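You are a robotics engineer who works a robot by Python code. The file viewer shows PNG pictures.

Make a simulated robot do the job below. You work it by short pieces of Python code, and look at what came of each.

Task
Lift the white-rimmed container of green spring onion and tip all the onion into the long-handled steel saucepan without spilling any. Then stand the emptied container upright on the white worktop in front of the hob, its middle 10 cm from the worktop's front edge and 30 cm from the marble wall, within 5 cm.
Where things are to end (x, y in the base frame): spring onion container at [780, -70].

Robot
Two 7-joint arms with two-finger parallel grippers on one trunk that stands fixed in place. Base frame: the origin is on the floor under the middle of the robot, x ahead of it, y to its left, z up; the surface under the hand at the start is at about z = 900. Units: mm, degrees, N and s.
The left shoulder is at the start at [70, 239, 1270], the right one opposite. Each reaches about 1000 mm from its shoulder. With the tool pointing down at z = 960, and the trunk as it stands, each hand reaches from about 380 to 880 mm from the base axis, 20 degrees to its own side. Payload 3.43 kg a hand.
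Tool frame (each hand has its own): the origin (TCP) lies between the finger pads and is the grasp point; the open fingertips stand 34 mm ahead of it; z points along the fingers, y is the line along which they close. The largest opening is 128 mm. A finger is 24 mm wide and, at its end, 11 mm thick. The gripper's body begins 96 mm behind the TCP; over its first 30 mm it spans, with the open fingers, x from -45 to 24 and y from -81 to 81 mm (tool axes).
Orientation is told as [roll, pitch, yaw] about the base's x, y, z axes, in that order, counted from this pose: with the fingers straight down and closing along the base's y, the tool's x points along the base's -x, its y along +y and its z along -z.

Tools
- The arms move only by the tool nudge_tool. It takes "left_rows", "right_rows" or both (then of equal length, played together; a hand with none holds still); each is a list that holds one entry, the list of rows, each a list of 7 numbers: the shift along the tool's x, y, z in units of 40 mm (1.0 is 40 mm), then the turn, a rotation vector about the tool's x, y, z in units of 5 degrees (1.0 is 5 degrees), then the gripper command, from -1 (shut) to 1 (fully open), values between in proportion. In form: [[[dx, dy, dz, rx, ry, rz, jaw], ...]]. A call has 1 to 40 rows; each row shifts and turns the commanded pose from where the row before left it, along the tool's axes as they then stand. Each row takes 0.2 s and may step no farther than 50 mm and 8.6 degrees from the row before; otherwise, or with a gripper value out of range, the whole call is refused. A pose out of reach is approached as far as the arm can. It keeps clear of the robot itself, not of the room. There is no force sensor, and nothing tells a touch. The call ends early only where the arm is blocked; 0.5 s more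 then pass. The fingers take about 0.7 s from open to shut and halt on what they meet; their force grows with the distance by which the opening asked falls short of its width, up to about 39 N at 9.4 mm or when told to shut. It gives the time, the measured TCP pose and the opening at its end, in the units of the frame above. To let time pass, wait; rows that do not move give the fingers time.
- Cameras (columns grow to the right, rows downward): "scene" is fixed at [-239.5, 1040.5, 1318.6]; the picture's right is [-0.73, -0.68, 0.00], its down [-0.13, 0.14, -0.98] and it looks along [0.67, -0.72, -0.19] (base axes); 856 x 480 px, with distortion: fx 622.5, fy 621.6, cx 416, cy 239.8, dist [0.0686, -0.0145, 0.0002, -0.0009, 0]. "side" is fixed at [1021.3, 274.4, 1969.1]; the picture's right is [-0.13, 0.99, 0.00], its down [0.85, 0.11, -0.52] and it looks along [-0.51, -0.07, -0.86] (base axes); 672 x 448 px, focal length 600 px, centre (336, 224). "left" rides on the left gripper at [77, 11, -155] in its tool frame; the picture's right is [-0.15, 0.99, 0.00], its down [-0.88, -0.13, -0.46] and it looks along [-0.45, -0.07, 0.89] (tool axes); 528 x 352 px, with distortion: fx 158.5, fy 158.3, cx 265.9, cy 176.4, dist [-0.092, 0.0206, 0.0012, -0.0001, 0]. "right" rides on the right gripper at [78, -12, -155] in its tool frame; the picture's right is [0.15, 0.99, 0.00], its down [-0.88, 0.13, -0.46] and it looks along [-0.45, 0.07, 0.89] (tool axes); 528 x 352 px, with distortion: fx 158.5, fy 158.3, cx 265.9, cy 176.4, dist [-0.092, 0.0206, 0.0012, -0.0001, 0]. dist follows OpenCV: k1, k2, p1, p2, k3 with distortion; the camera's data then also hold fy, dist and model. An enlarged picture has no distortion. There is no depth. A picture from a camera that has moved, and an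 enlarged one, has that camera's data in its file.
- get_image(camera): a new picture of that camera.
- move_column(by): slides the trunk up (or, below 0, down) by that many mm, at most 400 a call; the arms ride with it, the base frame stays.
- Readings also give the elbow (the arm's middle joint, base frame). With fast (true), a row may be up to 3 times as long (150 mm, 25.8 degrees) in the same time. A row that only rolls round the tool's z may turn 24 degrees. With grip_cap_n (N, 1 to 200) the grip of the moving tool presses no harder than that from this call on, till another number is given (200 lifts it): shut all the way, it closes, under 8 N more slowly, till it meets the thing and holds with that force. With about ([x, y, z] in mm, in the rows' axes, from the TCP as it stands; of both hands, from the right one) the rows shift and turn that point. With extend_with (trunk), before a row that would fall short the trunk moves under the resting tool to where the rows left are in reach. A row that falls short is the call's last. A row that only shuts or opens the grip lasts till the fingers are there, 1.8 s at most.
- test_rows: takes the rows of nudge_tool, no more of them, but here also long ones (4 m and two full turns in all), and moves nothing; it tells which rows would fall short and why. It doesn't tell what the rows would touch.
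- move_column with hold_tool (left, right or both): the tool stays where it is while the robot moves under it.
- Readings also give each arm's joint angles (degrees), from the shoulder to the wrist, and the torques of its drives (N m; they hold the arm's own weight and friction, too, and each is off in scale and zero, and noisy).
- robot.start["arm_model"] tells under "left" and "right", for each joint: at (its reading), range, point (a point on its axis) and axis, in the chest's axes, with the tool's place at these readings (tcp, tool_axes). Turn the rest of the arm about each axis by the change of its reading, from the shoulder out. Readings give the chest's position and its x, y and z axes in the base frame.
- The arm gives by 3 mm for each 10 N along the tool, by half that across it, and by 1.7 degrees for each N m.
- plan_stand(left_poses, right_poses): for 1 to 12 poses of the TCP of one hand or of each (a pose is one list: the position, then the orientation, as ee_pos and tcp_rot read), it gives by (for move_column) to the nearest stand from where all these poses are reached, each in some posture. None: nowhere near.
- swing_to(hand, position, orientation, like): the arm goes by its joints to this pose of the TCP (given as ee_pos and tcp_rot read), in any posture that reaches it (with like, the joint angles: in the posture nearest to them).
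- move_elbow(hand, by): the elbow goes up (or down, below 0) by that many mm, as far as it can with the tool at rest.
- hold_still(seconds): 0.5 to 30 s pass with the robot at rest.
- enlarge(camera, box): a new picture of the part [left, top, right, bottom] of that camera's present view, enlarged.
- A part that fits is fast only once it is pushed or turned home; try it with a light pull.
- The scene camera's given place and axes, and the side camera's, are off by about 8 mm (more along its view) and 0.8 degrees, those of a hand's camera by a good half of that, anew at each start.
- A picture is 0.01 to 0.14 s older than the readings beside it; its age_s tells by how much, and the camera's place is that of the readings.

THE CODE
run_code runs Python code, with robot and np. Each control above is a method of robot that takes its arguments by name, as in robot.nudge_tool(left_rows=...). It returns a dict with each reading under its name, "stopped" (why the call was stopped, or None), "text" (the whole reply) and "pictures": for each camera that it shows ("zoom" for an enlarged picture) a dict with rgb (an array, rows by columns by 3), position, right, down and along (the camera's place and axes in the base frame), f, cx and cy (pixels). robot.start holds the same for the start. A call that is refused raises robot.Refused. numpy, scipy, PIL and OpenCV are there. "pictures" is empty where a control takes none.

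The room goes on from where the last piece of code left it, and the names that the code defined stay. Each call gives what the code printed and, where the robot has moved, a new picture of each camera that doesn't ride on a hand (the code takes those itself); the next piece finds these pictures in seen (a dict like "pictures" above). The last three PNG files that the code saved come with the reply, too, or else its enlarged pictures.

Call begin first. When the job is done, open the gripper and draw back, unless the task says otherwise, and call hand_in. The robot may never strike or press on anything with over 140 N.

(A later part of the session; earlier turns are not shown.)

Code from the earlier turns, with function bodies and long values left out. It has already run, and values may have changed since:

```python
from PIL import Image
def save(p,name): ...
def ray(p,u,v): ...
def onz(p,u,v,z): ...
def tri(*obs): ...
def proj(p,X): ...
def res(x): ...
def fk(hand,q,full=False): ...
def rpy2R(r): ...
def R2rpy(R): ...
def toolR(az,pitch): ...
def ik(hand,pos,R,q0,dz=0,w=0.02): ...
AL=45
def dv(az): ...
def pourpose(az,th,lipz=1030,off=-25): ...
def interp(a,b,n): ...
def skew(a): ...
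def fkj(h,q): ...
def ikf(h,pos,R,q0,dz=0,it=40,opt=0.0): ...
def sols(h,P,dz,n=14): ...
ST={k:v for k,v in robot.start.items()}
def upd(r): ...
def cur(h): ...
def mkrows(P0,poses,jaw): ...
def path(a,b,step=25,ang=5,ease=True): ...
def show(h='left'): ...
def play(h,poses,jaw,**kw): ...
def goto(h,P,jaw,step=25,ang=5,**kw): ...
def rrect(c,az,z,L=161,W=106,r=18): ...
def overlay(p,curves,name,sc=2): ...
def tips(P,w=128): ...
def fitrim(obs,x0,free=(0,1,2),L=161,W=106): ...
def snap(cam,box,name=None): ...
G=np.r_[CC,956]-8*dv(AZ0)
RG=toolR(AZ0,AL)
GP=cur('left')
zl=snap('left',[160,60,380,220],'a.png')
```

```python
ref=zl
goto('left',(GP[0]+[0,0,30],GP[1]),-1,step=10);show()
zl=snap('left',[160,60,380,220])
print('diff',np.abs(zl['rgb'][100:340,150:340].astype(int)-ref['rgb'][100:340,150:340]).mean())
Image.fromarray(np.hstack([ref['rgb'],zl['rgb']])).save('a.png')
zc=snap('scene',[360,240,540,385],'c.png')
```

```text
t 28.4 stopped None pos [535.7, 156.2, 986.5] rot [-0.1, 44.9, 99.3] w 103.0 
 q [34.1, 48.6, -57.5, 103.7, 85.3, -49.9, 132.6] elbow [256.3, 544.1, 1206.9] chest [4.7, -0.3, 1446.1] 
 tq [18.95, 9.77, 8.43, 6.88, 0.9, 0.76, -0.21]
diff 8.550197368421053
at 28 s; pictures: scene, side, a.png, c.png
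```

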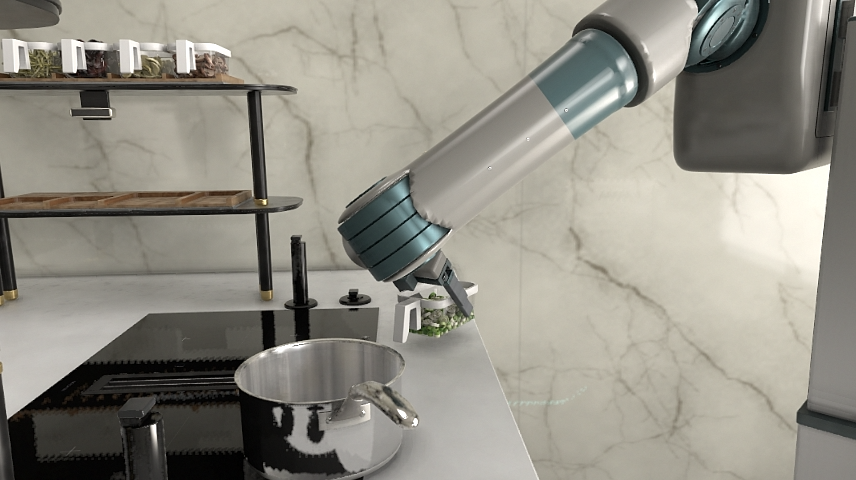

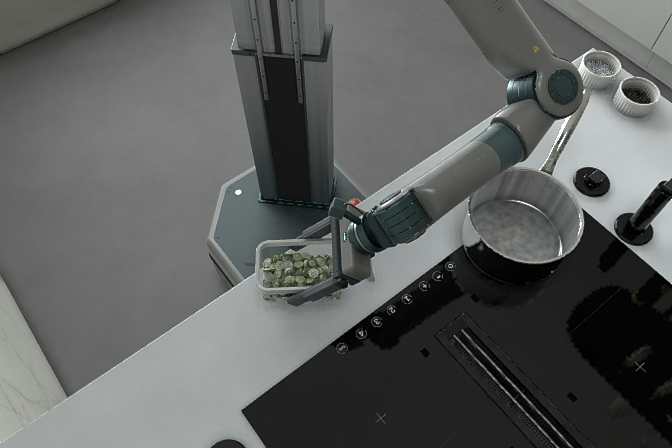

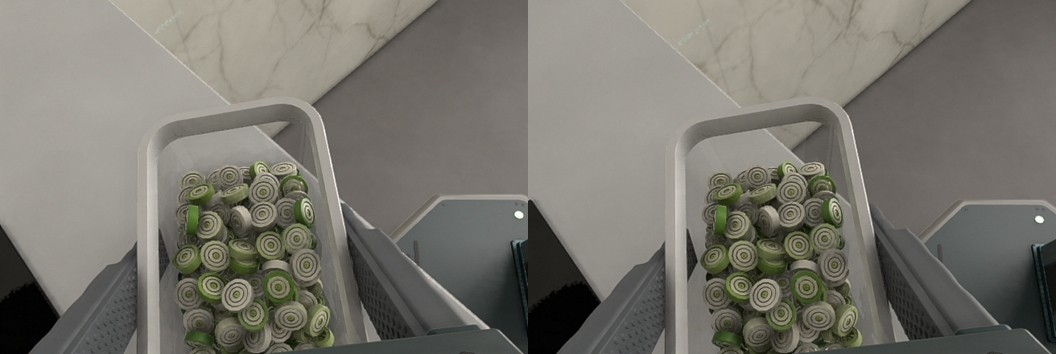

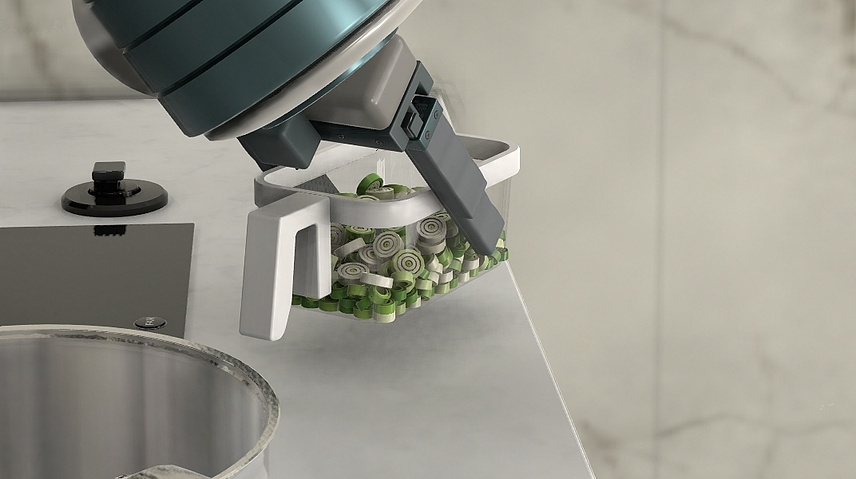

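```python
PAN=np.array([378,560.]);AZP=-150
def pp(th,az=None,off=-20,up=0):
    az=AZP if az is None else az
    t=np.radians(th);d=dv(az)
    lipz=1004+16+max(0,67*np.cos(t)-10*np.sin(t))+up+max(0,th-130)*0.7
    lip=np.r_[PAN,lipz]+off*d
    rel=(90*np.cos(t)+12*np.sin(t))*d+np.array([0,0,-90*np.sin(t)+12*np.cos(t)])
    return lip-rel,toolR(az,AL+th)
upP=(np.r_[GP[0][:2],1110],GP[1]);S=pp(10,up=25)
print(robot.test_rows(left_rows=[mkrows(cur('left'),[upP,S]+[pp(t) for t in range(20,151,10)],-1)])['text'])
goto('left',upP,-1,step=20)
goto('left',S,-1,step=22,ang=4);show()
l2=robot.get_image(camera='left')['pictures']['left']
tt=np.linspace(0,2*np.pi,80);circ=np.stack([PAN[0]+108.7*np.cos(tt),PAN[1]+108.7*np.sin(tt),1004+0*tt],1)
zl=snap('left',[130,50,400,230]);overlay(zl,[circ],'a.png')
```

```text
every row is in reach
t 38.3 stopped None pos [470.4, 615.3, 1113.7] rot [-0.5, 34.7, 29.7] w 102.9 
 q [63.8, 66.4, -70.4, 62.3, 98.4, -112.3, 26.6] elbow [255.2, 621.4, 1365.1] chest [4.5, 0.5, 1442.6] 
 tq [18.28, 10.02, 7.75, 1.24, 0.58, -1.06, -0.25]
at 38 s; pictures: scene, side, a.png
```

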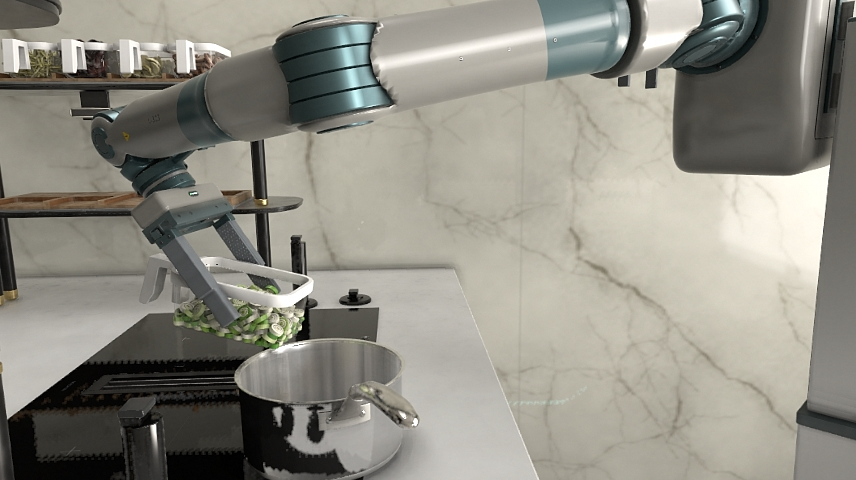

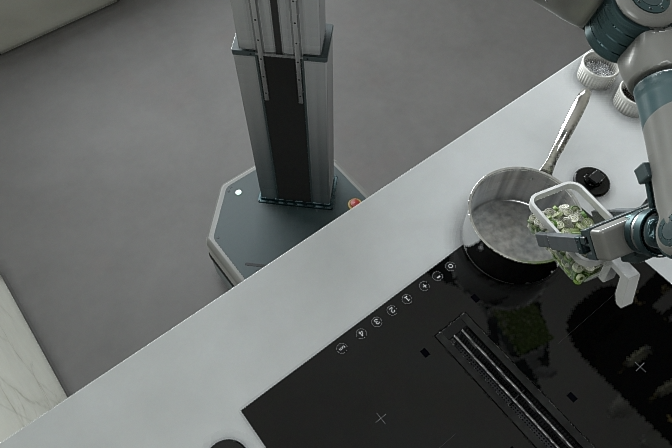

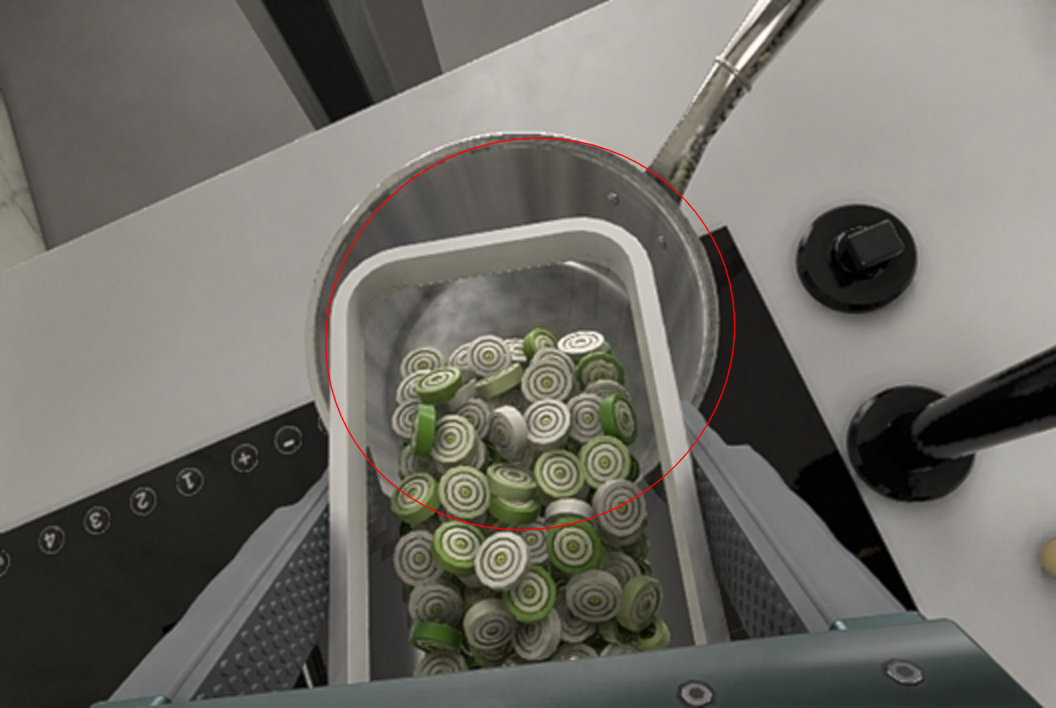

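```python
ps=[pp(t,up=25*(45-t)/35) for t in np.linspace(10,45,13)[1:]]
play('left',ps,-1);show();print(pp(45)[0])
zl=snap('left',[130,50,400,230],'a.png');zc=snap('scene',[170,220,450,430],'c.png');zs=snap('side',[440,130,672,310],'b.png')
print(robot.test_rows(left_rows=[mkrows(cur('left'),[pp(t) for t in range(48,151,3)],-1)])['text'])
```

```text
t 41.3 stopped None pos [458.5, 604.6, 1114.4] rot [-0.1, 0.2, 30.3] w 102.9 
 q [56.4, 85.5, -68.2, 101.5, 85.3, -79.0, 46.2] elbow [130.3, 663.3, 1419.8] chest [4.1, 0.5, 1442.6] 
 tq [11.98, 13.84, 9.84, 0.51, 0.18, -0.07, -0.11]
[ 457.8  606.1 1115.5]
every row is in reach
at 42 s; pictures: scene, side, a.png, c.png, b.png
```

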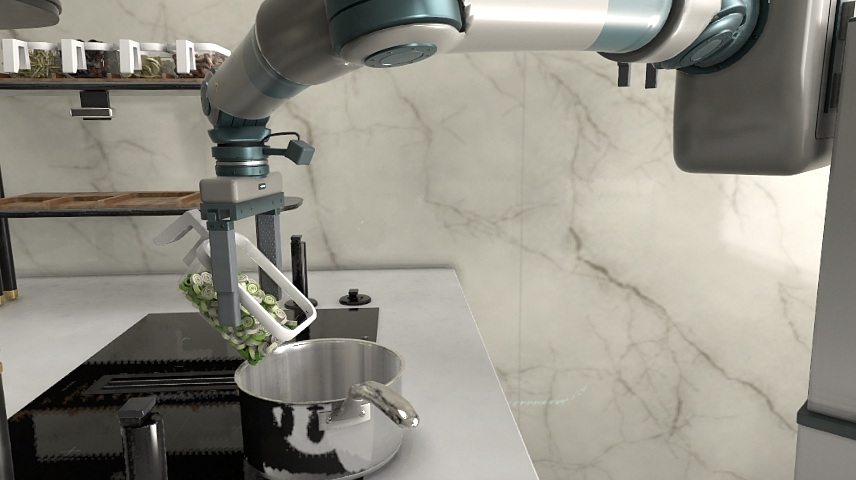

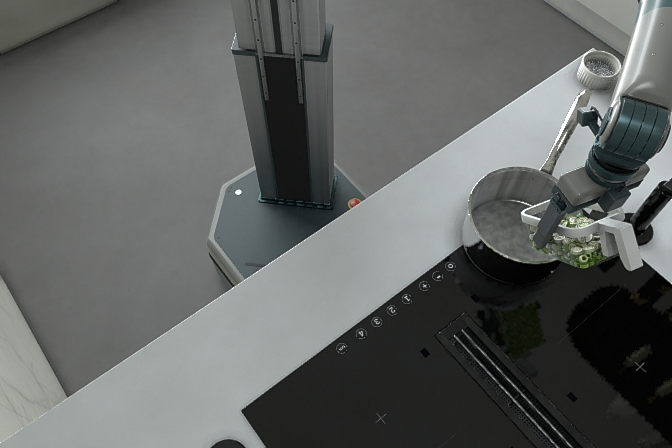

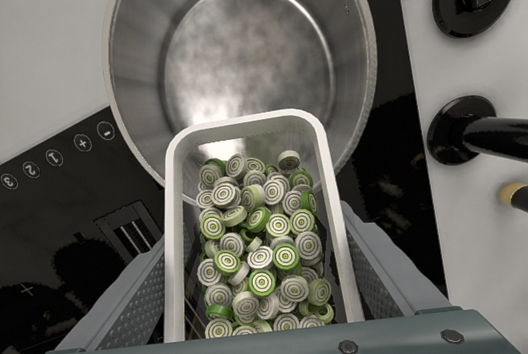

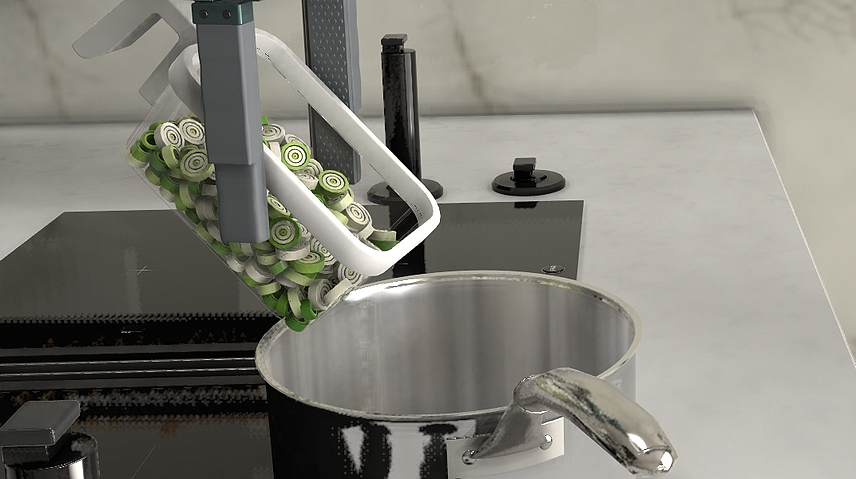

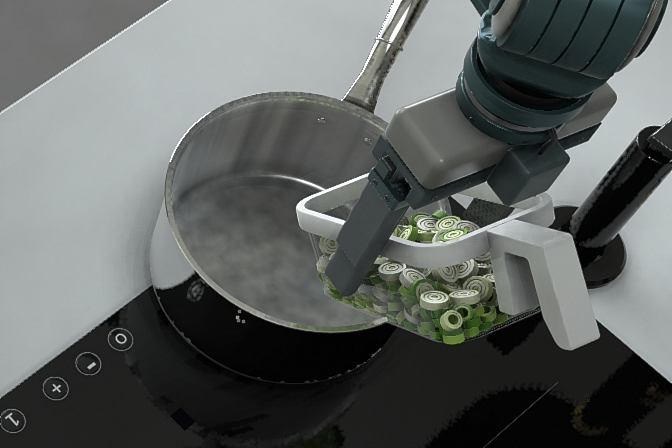

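```python
ps=[pp(t,up=-6*min(1,(t-45)/6)) for t in np.linspace(45,75,25)[1:]]
play('left',ps,-1);show();print(ps[-1][0])
zl=snap('left',[130,20,400,230],'a.png');zc=snap('scene',[170,220,450,430],'c.png');zs=snap('side',[420,130,652,310],'b.png')
```

```text
t 47.5 stopped None pos [426.1, 587.7, 1103.3] rot [0.1, -30.0, 29.9] w 102.9 
 q [48.2, 97.6, -77.8, 127.6, 41.9, -54.7, 81.5] elbow [59.3, 670.2, 1467.8] chest [2.6, 0.7, 1443.7] 
 tq [7.02, 14.98, 8.34, 2.05, -0.72, -0.02, -0.18]
[ 425.5  587.4 1105.5]
at 49 s; pictures: scene, side, a.png, c.png, b.png
```

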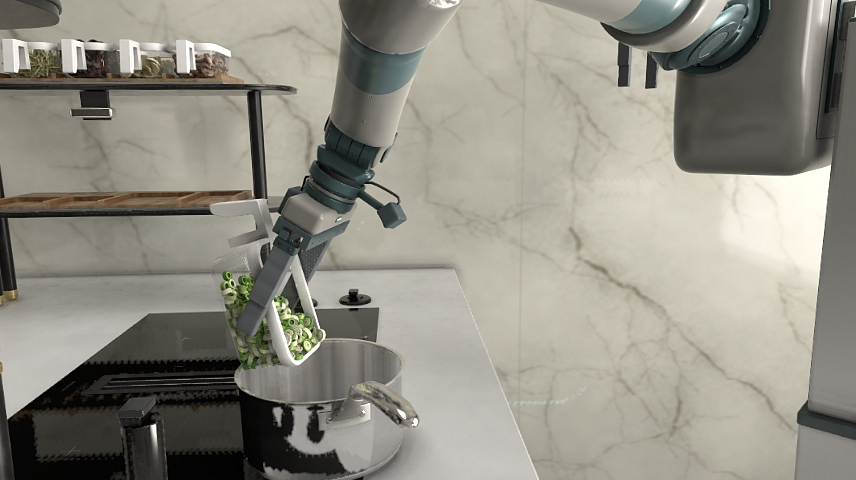

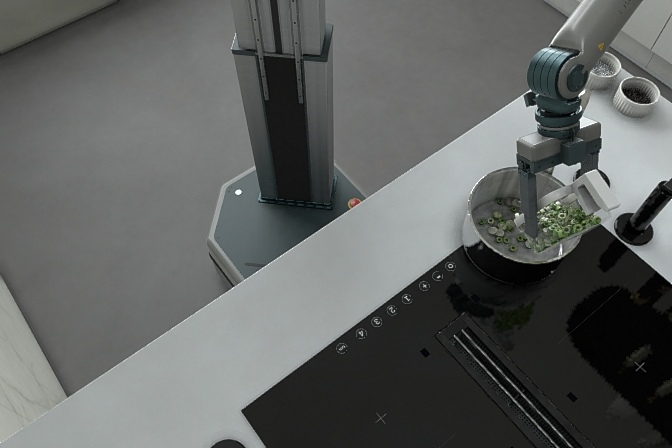

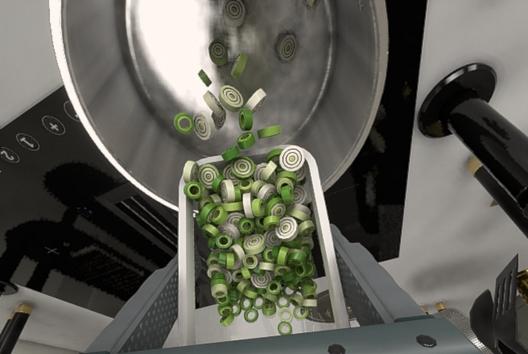

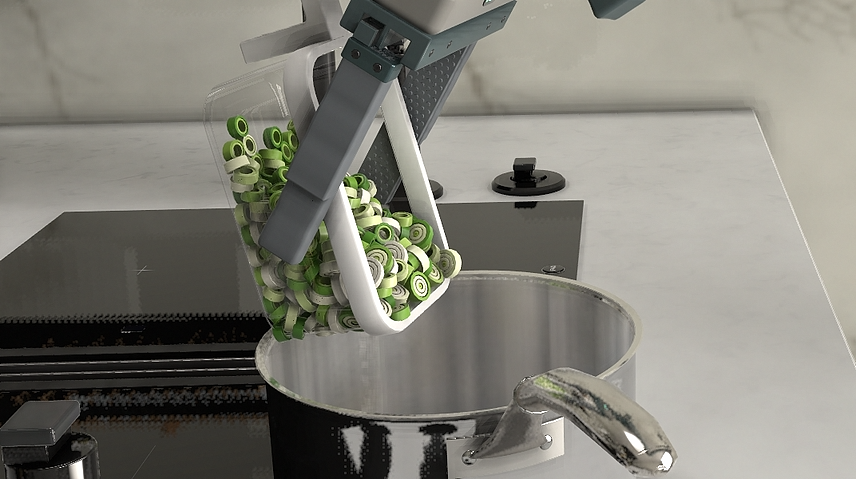

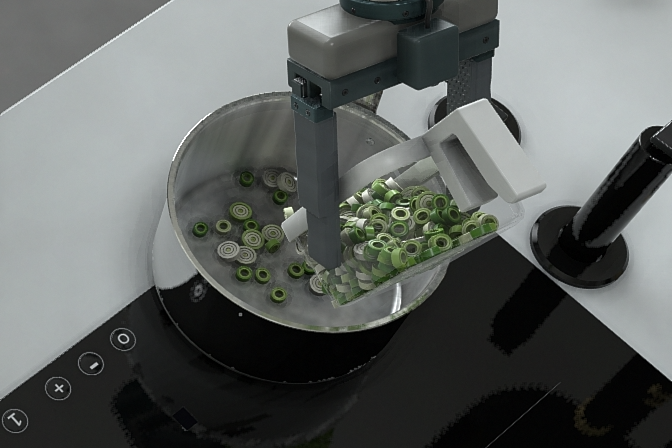

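```python
ps=[pp(t,up=-6) for t in np.linspace(75,105,31)[1:]]
play('left',ps,-1);show();print(ps[-1][0])
zl=snap('left',[130,20,400,230],'a.png');zc=snap('scene',[170,220,450,430],'c.png');zs=snap('side',[420,130,652,310],'b.png')
print(robot.test_rows(left_rows=[mkrows(cur('left'),[pp(t,up=-6) for t in range(108,151,3)],-1)])['text'])
```

```text
t 54.9 stopped None pos [385.0, 561.3, 1105.9] rot [0.0, -59.9, 30.1] w 102.9 
 q [41.1, 95.6, -98.8, 139.2, -23.0, -72.5, 123.5] elbow [59.5, 667.5, 1447.7] chest [2.3, 0.4, 1443.8] 
 tq [4.7, 15.62, 4.97, 4.5, -1.03, -0.93, -0.08]
[ 385.2  564.1 1104. ]
every row is in reach
at 56 s; pictures: scene, side, a.png, c.png, b.png
```

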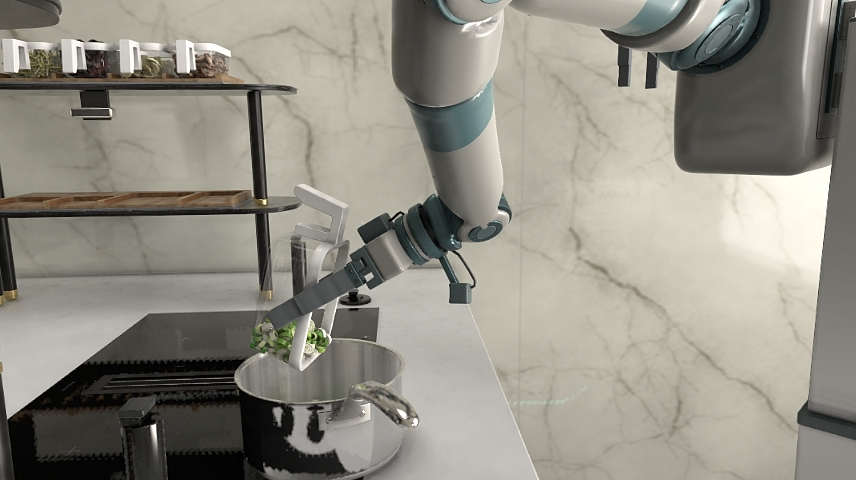

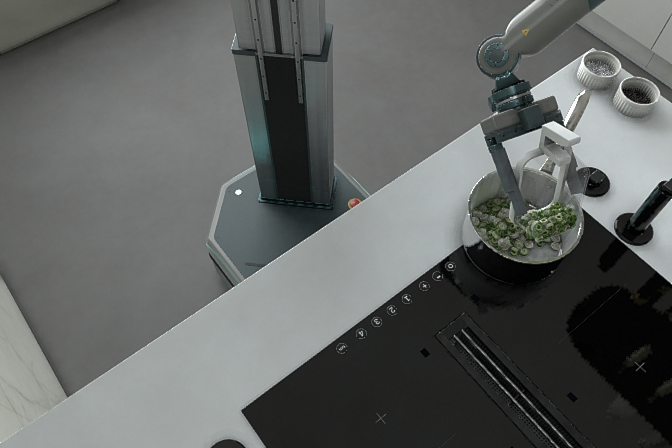

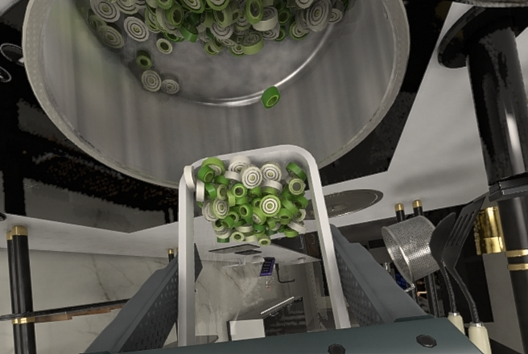

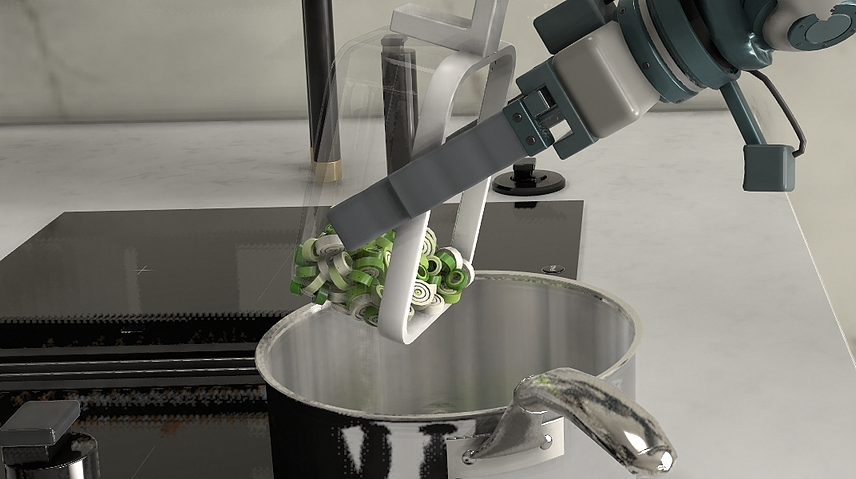

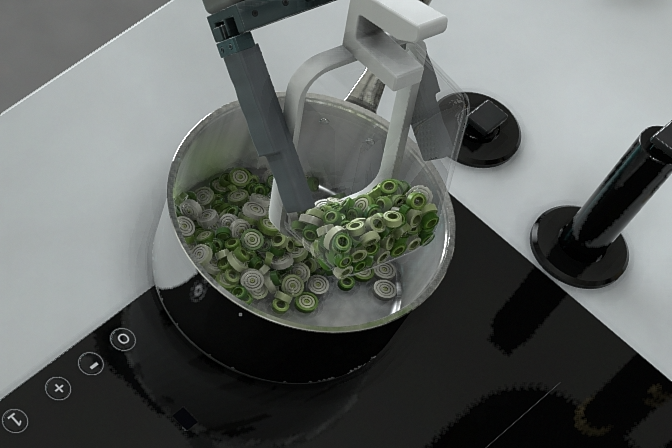

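```python
ps=[pp(t,up=-6) for t in np.linspace(105,135,26)[1:]]
play('left',ps,-1);show();print(ps[-1][0])
upd(robot.hold_still(seconds=1))
zl=snap('left',[130,20,400,230],'a.png');zc=snap('scene',[200,220,500,450],'c.png');zs=snap('side',[420,110,652,290],'b.png')
```

```text
t 62.1 stopped None pos [344.5, 544.4, 1088.6] rot [140.5, -89.7, -110.6] w 102.5 
 q [29.8, 78.3, -111.6, 126.7, -60.1, -109.3, 135.4] elbow [120.8, 653.6, 1338.8] chest [2.8, 1.4, 1446.0] 
 tq [5.42, 17.6, 2.6, 4.76, -0.75, -1.02, -0.09]
[ 347.6  542.4 1089.6]
at 63 s; pictures: scene, side, a.png, c.png, b.png
```

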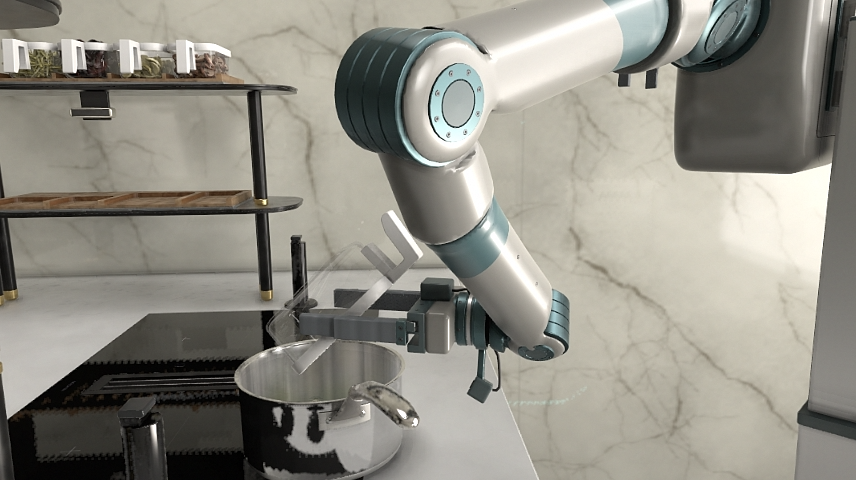

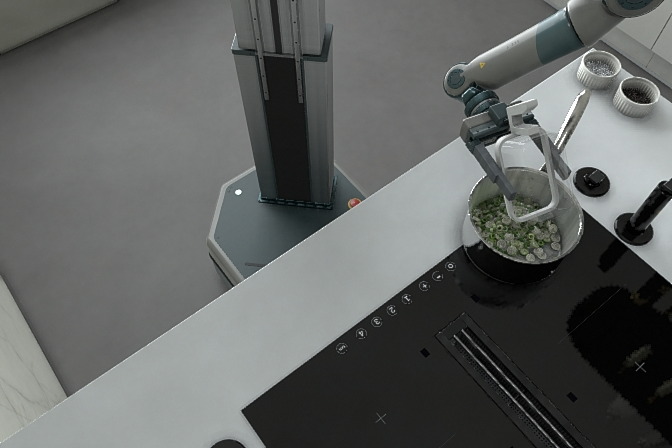

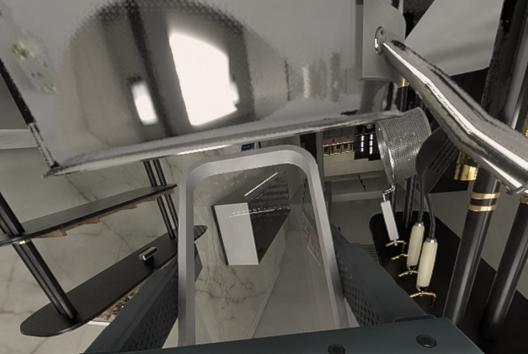

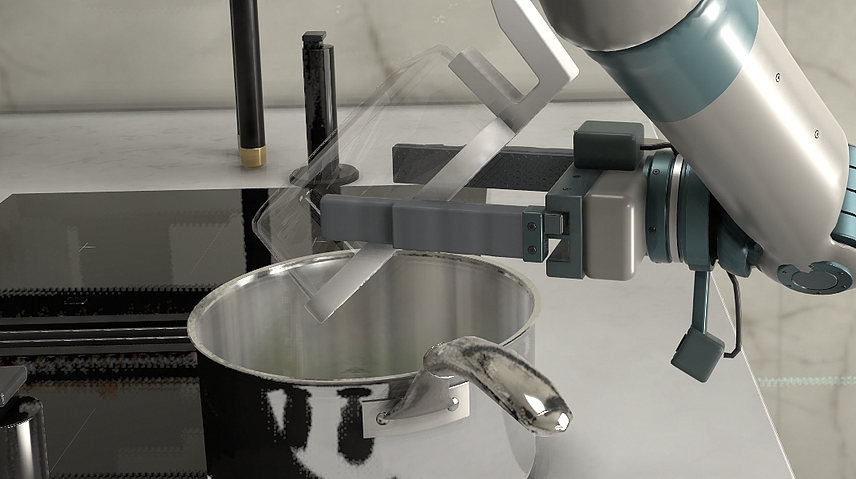

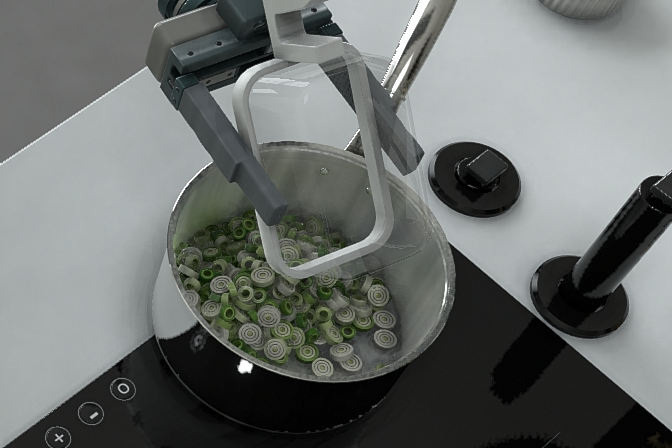

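```python
ps=[pp(t,up=-6+min(1,(135-t)/30)*26) for t in np.linspace(135,12,32)[1:]]
print(robot.test_rows(left_rows=[mkrows(cur('left'),ps,-1)])['text'])
play('left',ps,-1);show();print(ps[-1][0])
zl=snap('left',[80,20,440,240],'a.png');zs=snap('side',[380,90,672,320],'b.png')
```

```text
every row is in reach
t 69.8 stopped None pos [473.7, 615.8, 1110.4] rot [0.1, 32.8, 30.0] w 102.5 
 q [61.7, 66.3, -67.0, 63.2, 96.0, -111.8, 27.2] elbow [250.8, 619.4, 1360.7] chest [4.7, 0.4, 1444.7] 
 tq [18.51, 10.77, 7.1, 2.2, 0.35, -0.87, -0.14]
[ 473.7  615.3 1110.4]
at 70 s; pictures: scene, side, a.png, b.png
```

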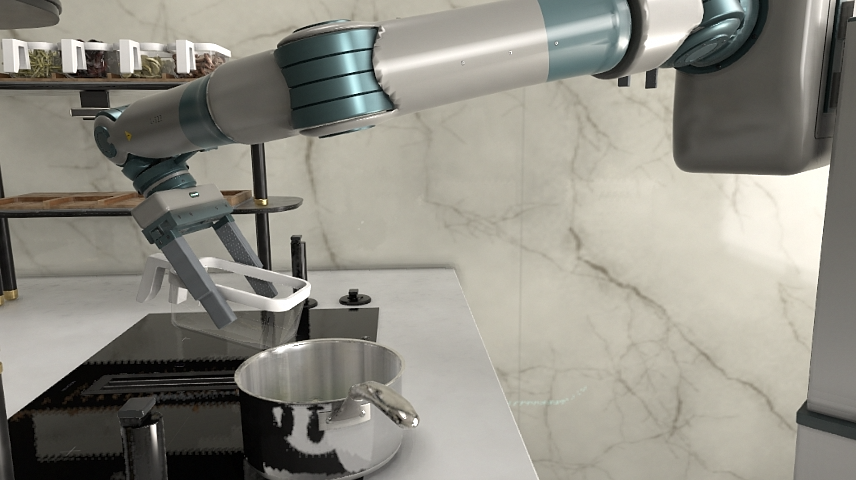

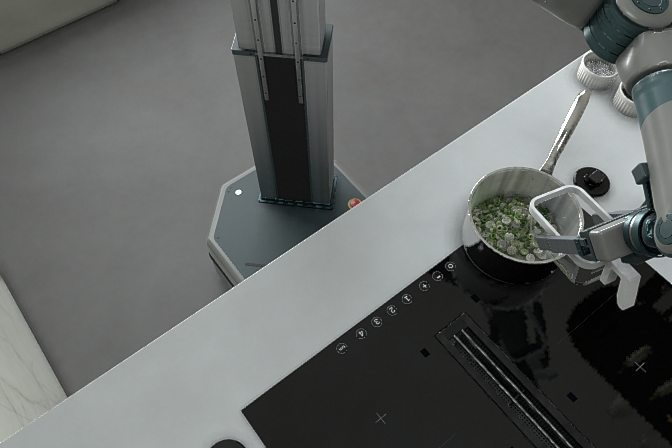

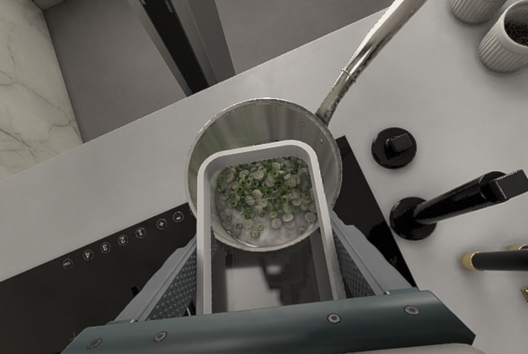

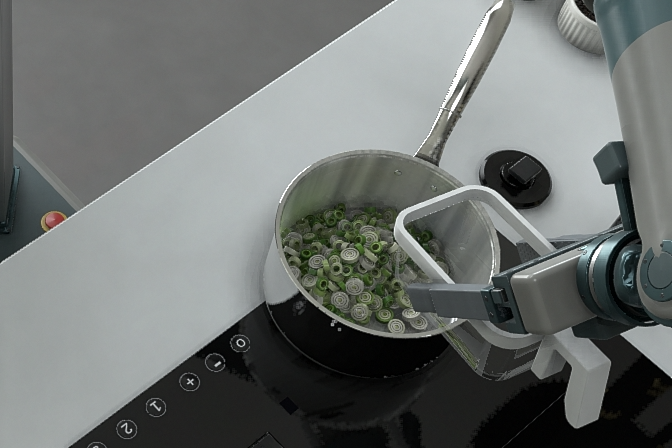

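```python
AZE=-50
PE=(np.array([780,-70,955.3])-7*dv(AZE),toolR(AZE,44.9))
mid=(np.array([560,170,1110.]),toolR(-80,45));hov=(PE[0]+[0,0,60],PE[1])
print(robot.test_rows(left_rows=[mkrows(cur('left'),[mid,hov,PE,(PE[0]+[0,0,90],PE[1])],-1)])['text'])
goto('left',mid,-1,step=30,ang=5);show()
t=robot.test_rows(left_rows=[mkrows(cur('left'),[hov,PE],-1)])['text'];print(t)
if 'every row' in t:
    goto('left',hov,-1,step=25,ang=4);show()
zl=snap('left',[160,60,380,220]);Image.fromarray(np.hstack([ref['rgb'],zl['rgb']])).save('a.png')
l3=robot.get_image(camera='left')['pictures']['left'];overlay(l3,[rrect(np.array([780,-70]),AZE,900)],'b.png')
```

```text
every row is in reach
t 74.9 stopped None pos [560.9, 169.0, 1113.7] rot [0.2, 45.2, 100.1] w 102.5 
 q [51.4, 55.0, -63.9, 110.4, 94.2, -52.8, 141.4] elbow [288.8, 574.3, 1286.7] chest [4.7, 1.2, 1443.9] 
 tq [19.22, 7.75, 9.12, 4.09, 0.63, 0.72, -0.15]
every row is in reach
t 79.8 stopped None pos [774.8, -64.2, 1013.3] rot [0.1, 45.4, 130.1] w 102.5 
 q [44.3, 5.5, -43.7, 68.2, 43.3, -54.8, 165.1] elbow [387.6, 259.3, 1155.0] chest [5.2, -2.4, 1445.7] 
 tq [25.78, -2.21, 4.96, 9.47, 0.41, 0.89, -0.19]
at 80 s; pictures: scene, side, a.png, b.png
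```

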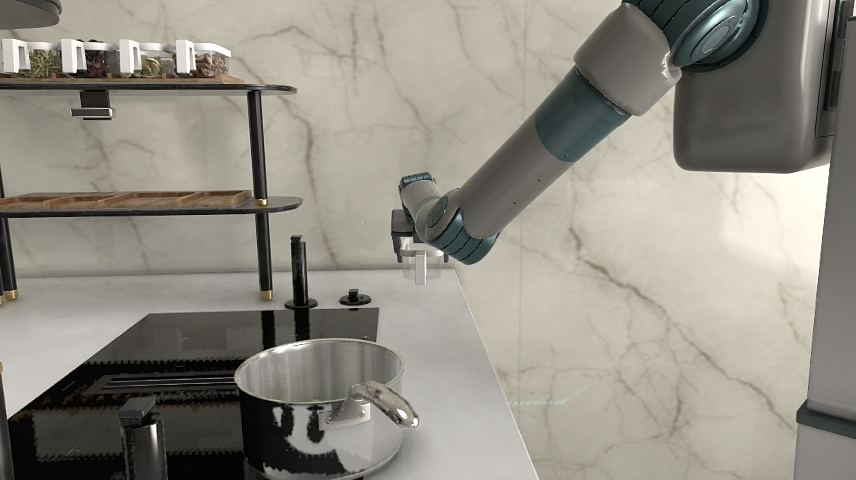

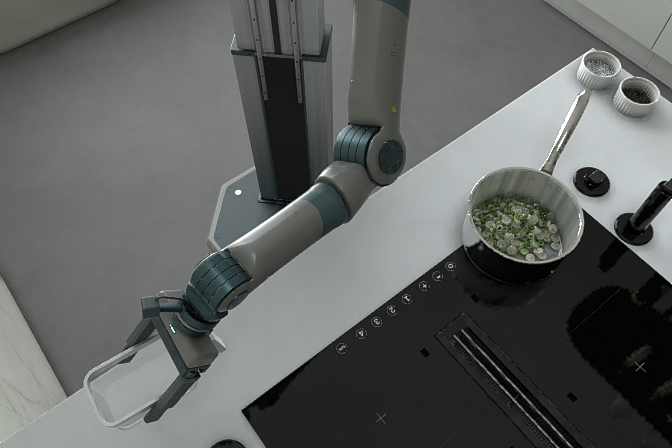

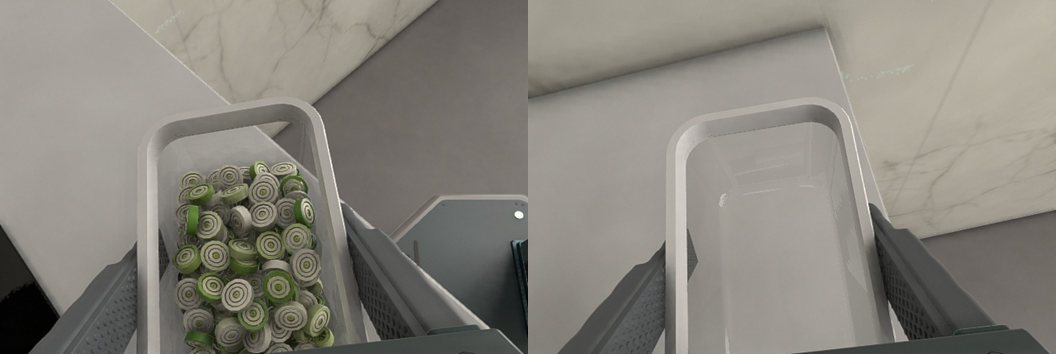

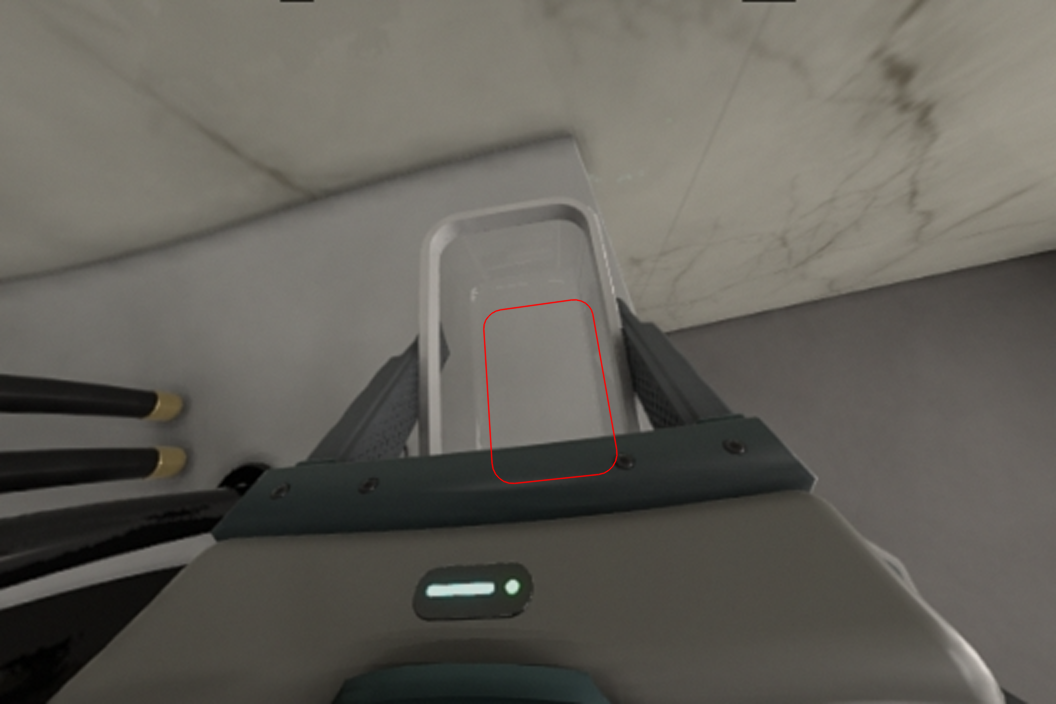

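```python
c=onz(l3,572/2,135/2,900);w=onz(l3,320/2,198/2,900);u=(w-c)[:2];u/=np.linalg.norm(u)
print('corner',c,w,'from edge',(np.array([780,-70])-c[:2])@u,'from wall',(np.array([780,-70])-c[:2])@np.array([-u[1],u[0]]))
goto('left',(PE[0]+[0,0,10],PE[1]),-1,step=12);show()
goto('left',(PE[0]+[0,0,-0.8],PE[1]),-1,step=3);show()
zl=snap('left',[160,60,380,220],'a.png');zc=snap('scene',[360,230,500,330],'c.png')
```

```text
corner [ 924.7 -352.9  900. ] [1164. -117.  900.] from edge 95.46673578235958 from wall 303.0416862339242
t 81.6 stopped None pos [774.9, -64.9, 967.4] rot [0.3, 44.8, 130.0] w 102.5 
 q [40.7, 1.3, -36.9, 61.4, 40.8, -52.7, 156.1] elbow [366.3, 230.4, 1136.8] chest [5.2, -2.5, 1445.4] 
 tq [25.0, -3.8, 3.53, 9.11, 0.4, 0.93, -0.25]
t 83.1 stopped None pos [776.5, -65.1, 956.6] rot [-0.2, 45.1, 130.2] w 102.5 
 q [40.3, 0.8, -36.8, 59.8, 40.4, -50.9, 155.4] elbow [370.1, 225.0, 1134.1] chest [5.1, -1.5, 1446.1] 
 tq [22.39, -2.79, 2.74, 7.88, 0.42, 0.55, -0.31]
at 83 s; pictures: scene, side, a.png, c.png
```

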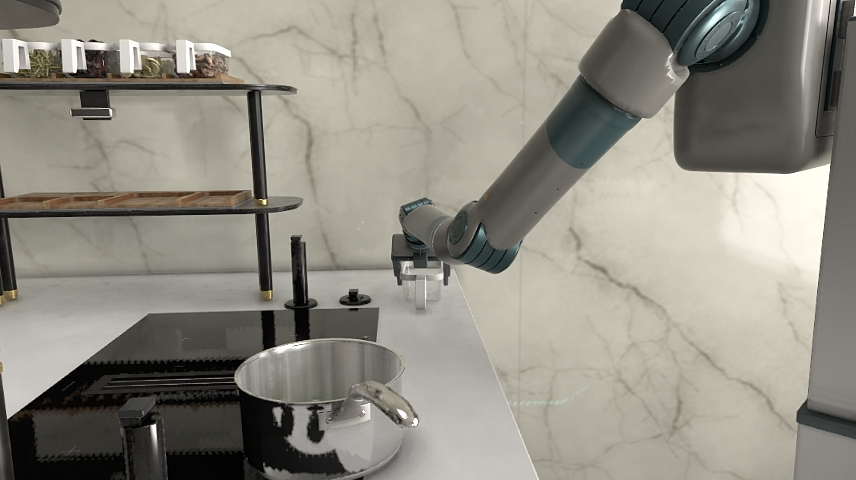

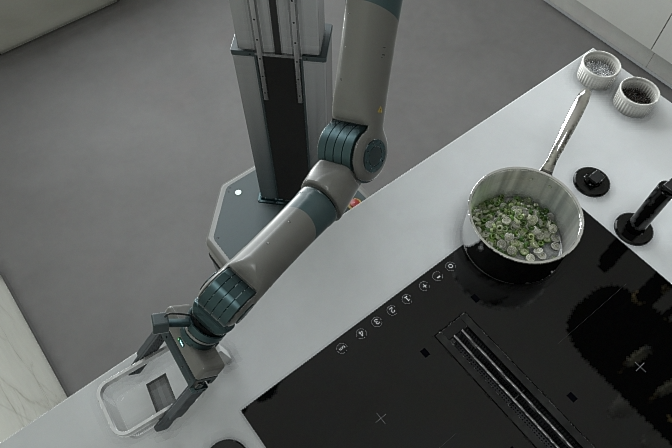

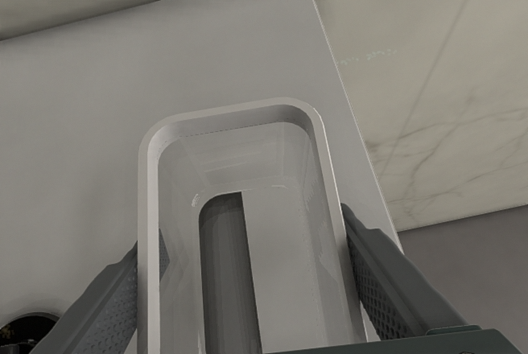

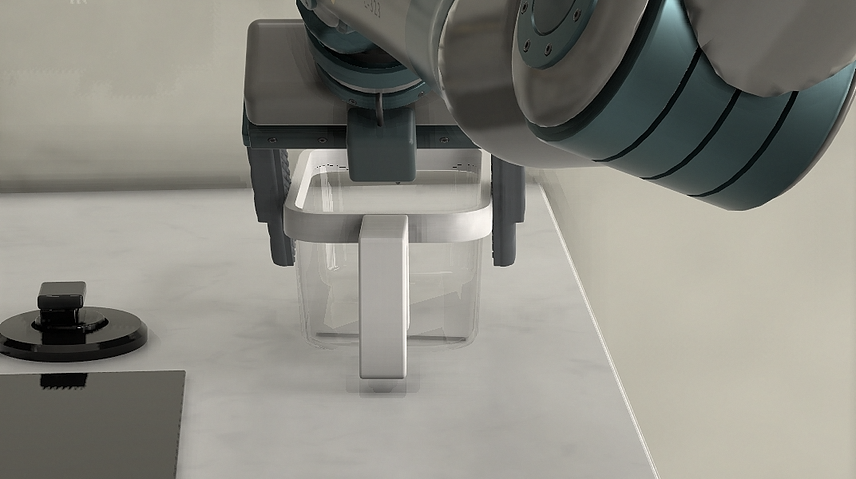

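```python
r=upd(robot.nudge_tool(left_rows=[[[0,0,0,0,0,0,j] for j in (0.5,0.6,0.7,0.85,1,1)]]));show()
P=cur('left')
if ST['left_gripper_width']>124:
    goto('left',(P[0]+[0,0,75]-25*dv(AZE),P[1]),1,step=12);show()
zl=snap('left',[160,60,380,220],'a.png');zc=snap('scene',[360,230,500,330],'c.png')
```

```text
t 84.8 stopped None pos [776.0, -64.4, 953.0] rot [-0.2, 45.2, 130.2] w 127.9 
 q [40.1, 0.8, -36.7, 59.5, 40.6, -50.4, 154.9] elbow [366.3, 225.8, 1134.5] chest [5.4, -1.6, 1446.0] 
 tq [24.79, -4.01, 3.02, 8.28, 0.32, 0.68, -0.16]
t 87.2 stopped None pos [759.5, -46.5, 1026.0] rot [-0.2, 45.2, 130.2] w 127.9 
 q [37.4, 1.3, -28.7, 75.3, 34.9, -65.2, 158.0] elbow [349.9, 232.0, 1122.2] chest [5.3, -1.5, 1445.6] 
 tq [23.07, -2.88, 2.74, 9.28, 0.35, 0.64, -0.13]
at 87 s; pictures: scene, side, a.png, c.png
```

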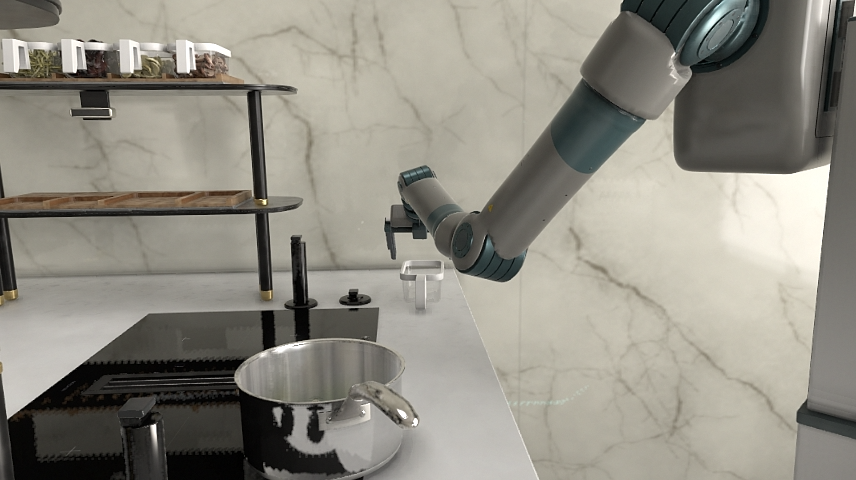

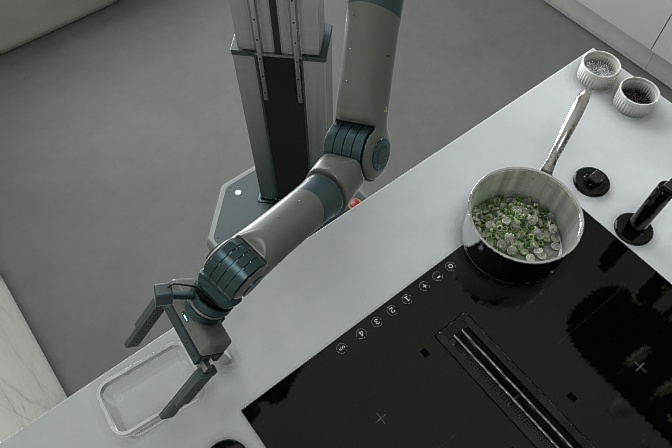

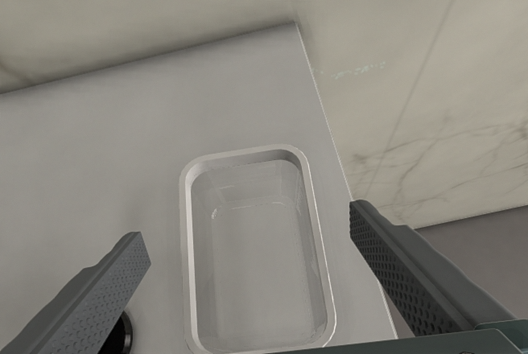

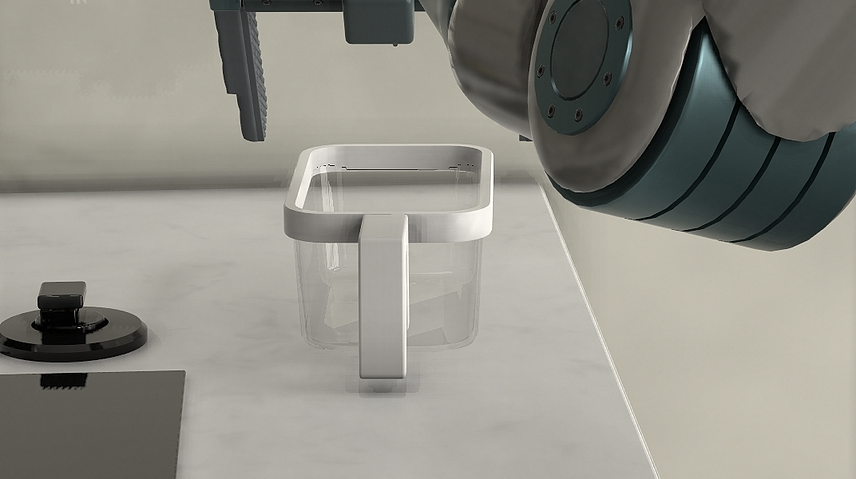

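```python
P=cur('left')
a=(P[0]+[-40,40,70],toolR(-60,50));b=(np.array([470,260,1230.]),toolR(-110,75))
t=robot.test_rows(left_rows=[mkrows(P,[a,b],1)])['text'];print(t)
if 'every row' in t:
    goto('left',a,1,step=25);goto('left',b,1,step=30);show()
upd(robot.hold_still(seconds=2))
l4=robot.get_image(camera='left')['pictures']['left'];Image.fromarray(l4['rgb']).resize((1056,704),Image.LANCZOS).save('a.png')
zs=snap('side',[60,320,260,448],'b.png');zp=snap('side',[400,110,672,330],'c.png')
```

```text
every row is in reach
t 94.1 stopped None pos [470.4, 259.1, 1226.9] rot [0.1, 15.1, 70.2] w 127.9 
 q [61.6, 55.7, -50.5, 123.9, 96.4, -100.7, 135.1] elbow [311.4, 581.0, 1337.5] chest [3.8, 0.4, 1444.5] 
 tq [17.59, 6.46, 7.26, 1.38, 0.26, 0.25, -0.08]
at 96 s; pictures: scene, side, a.png, b.png, c.png
```

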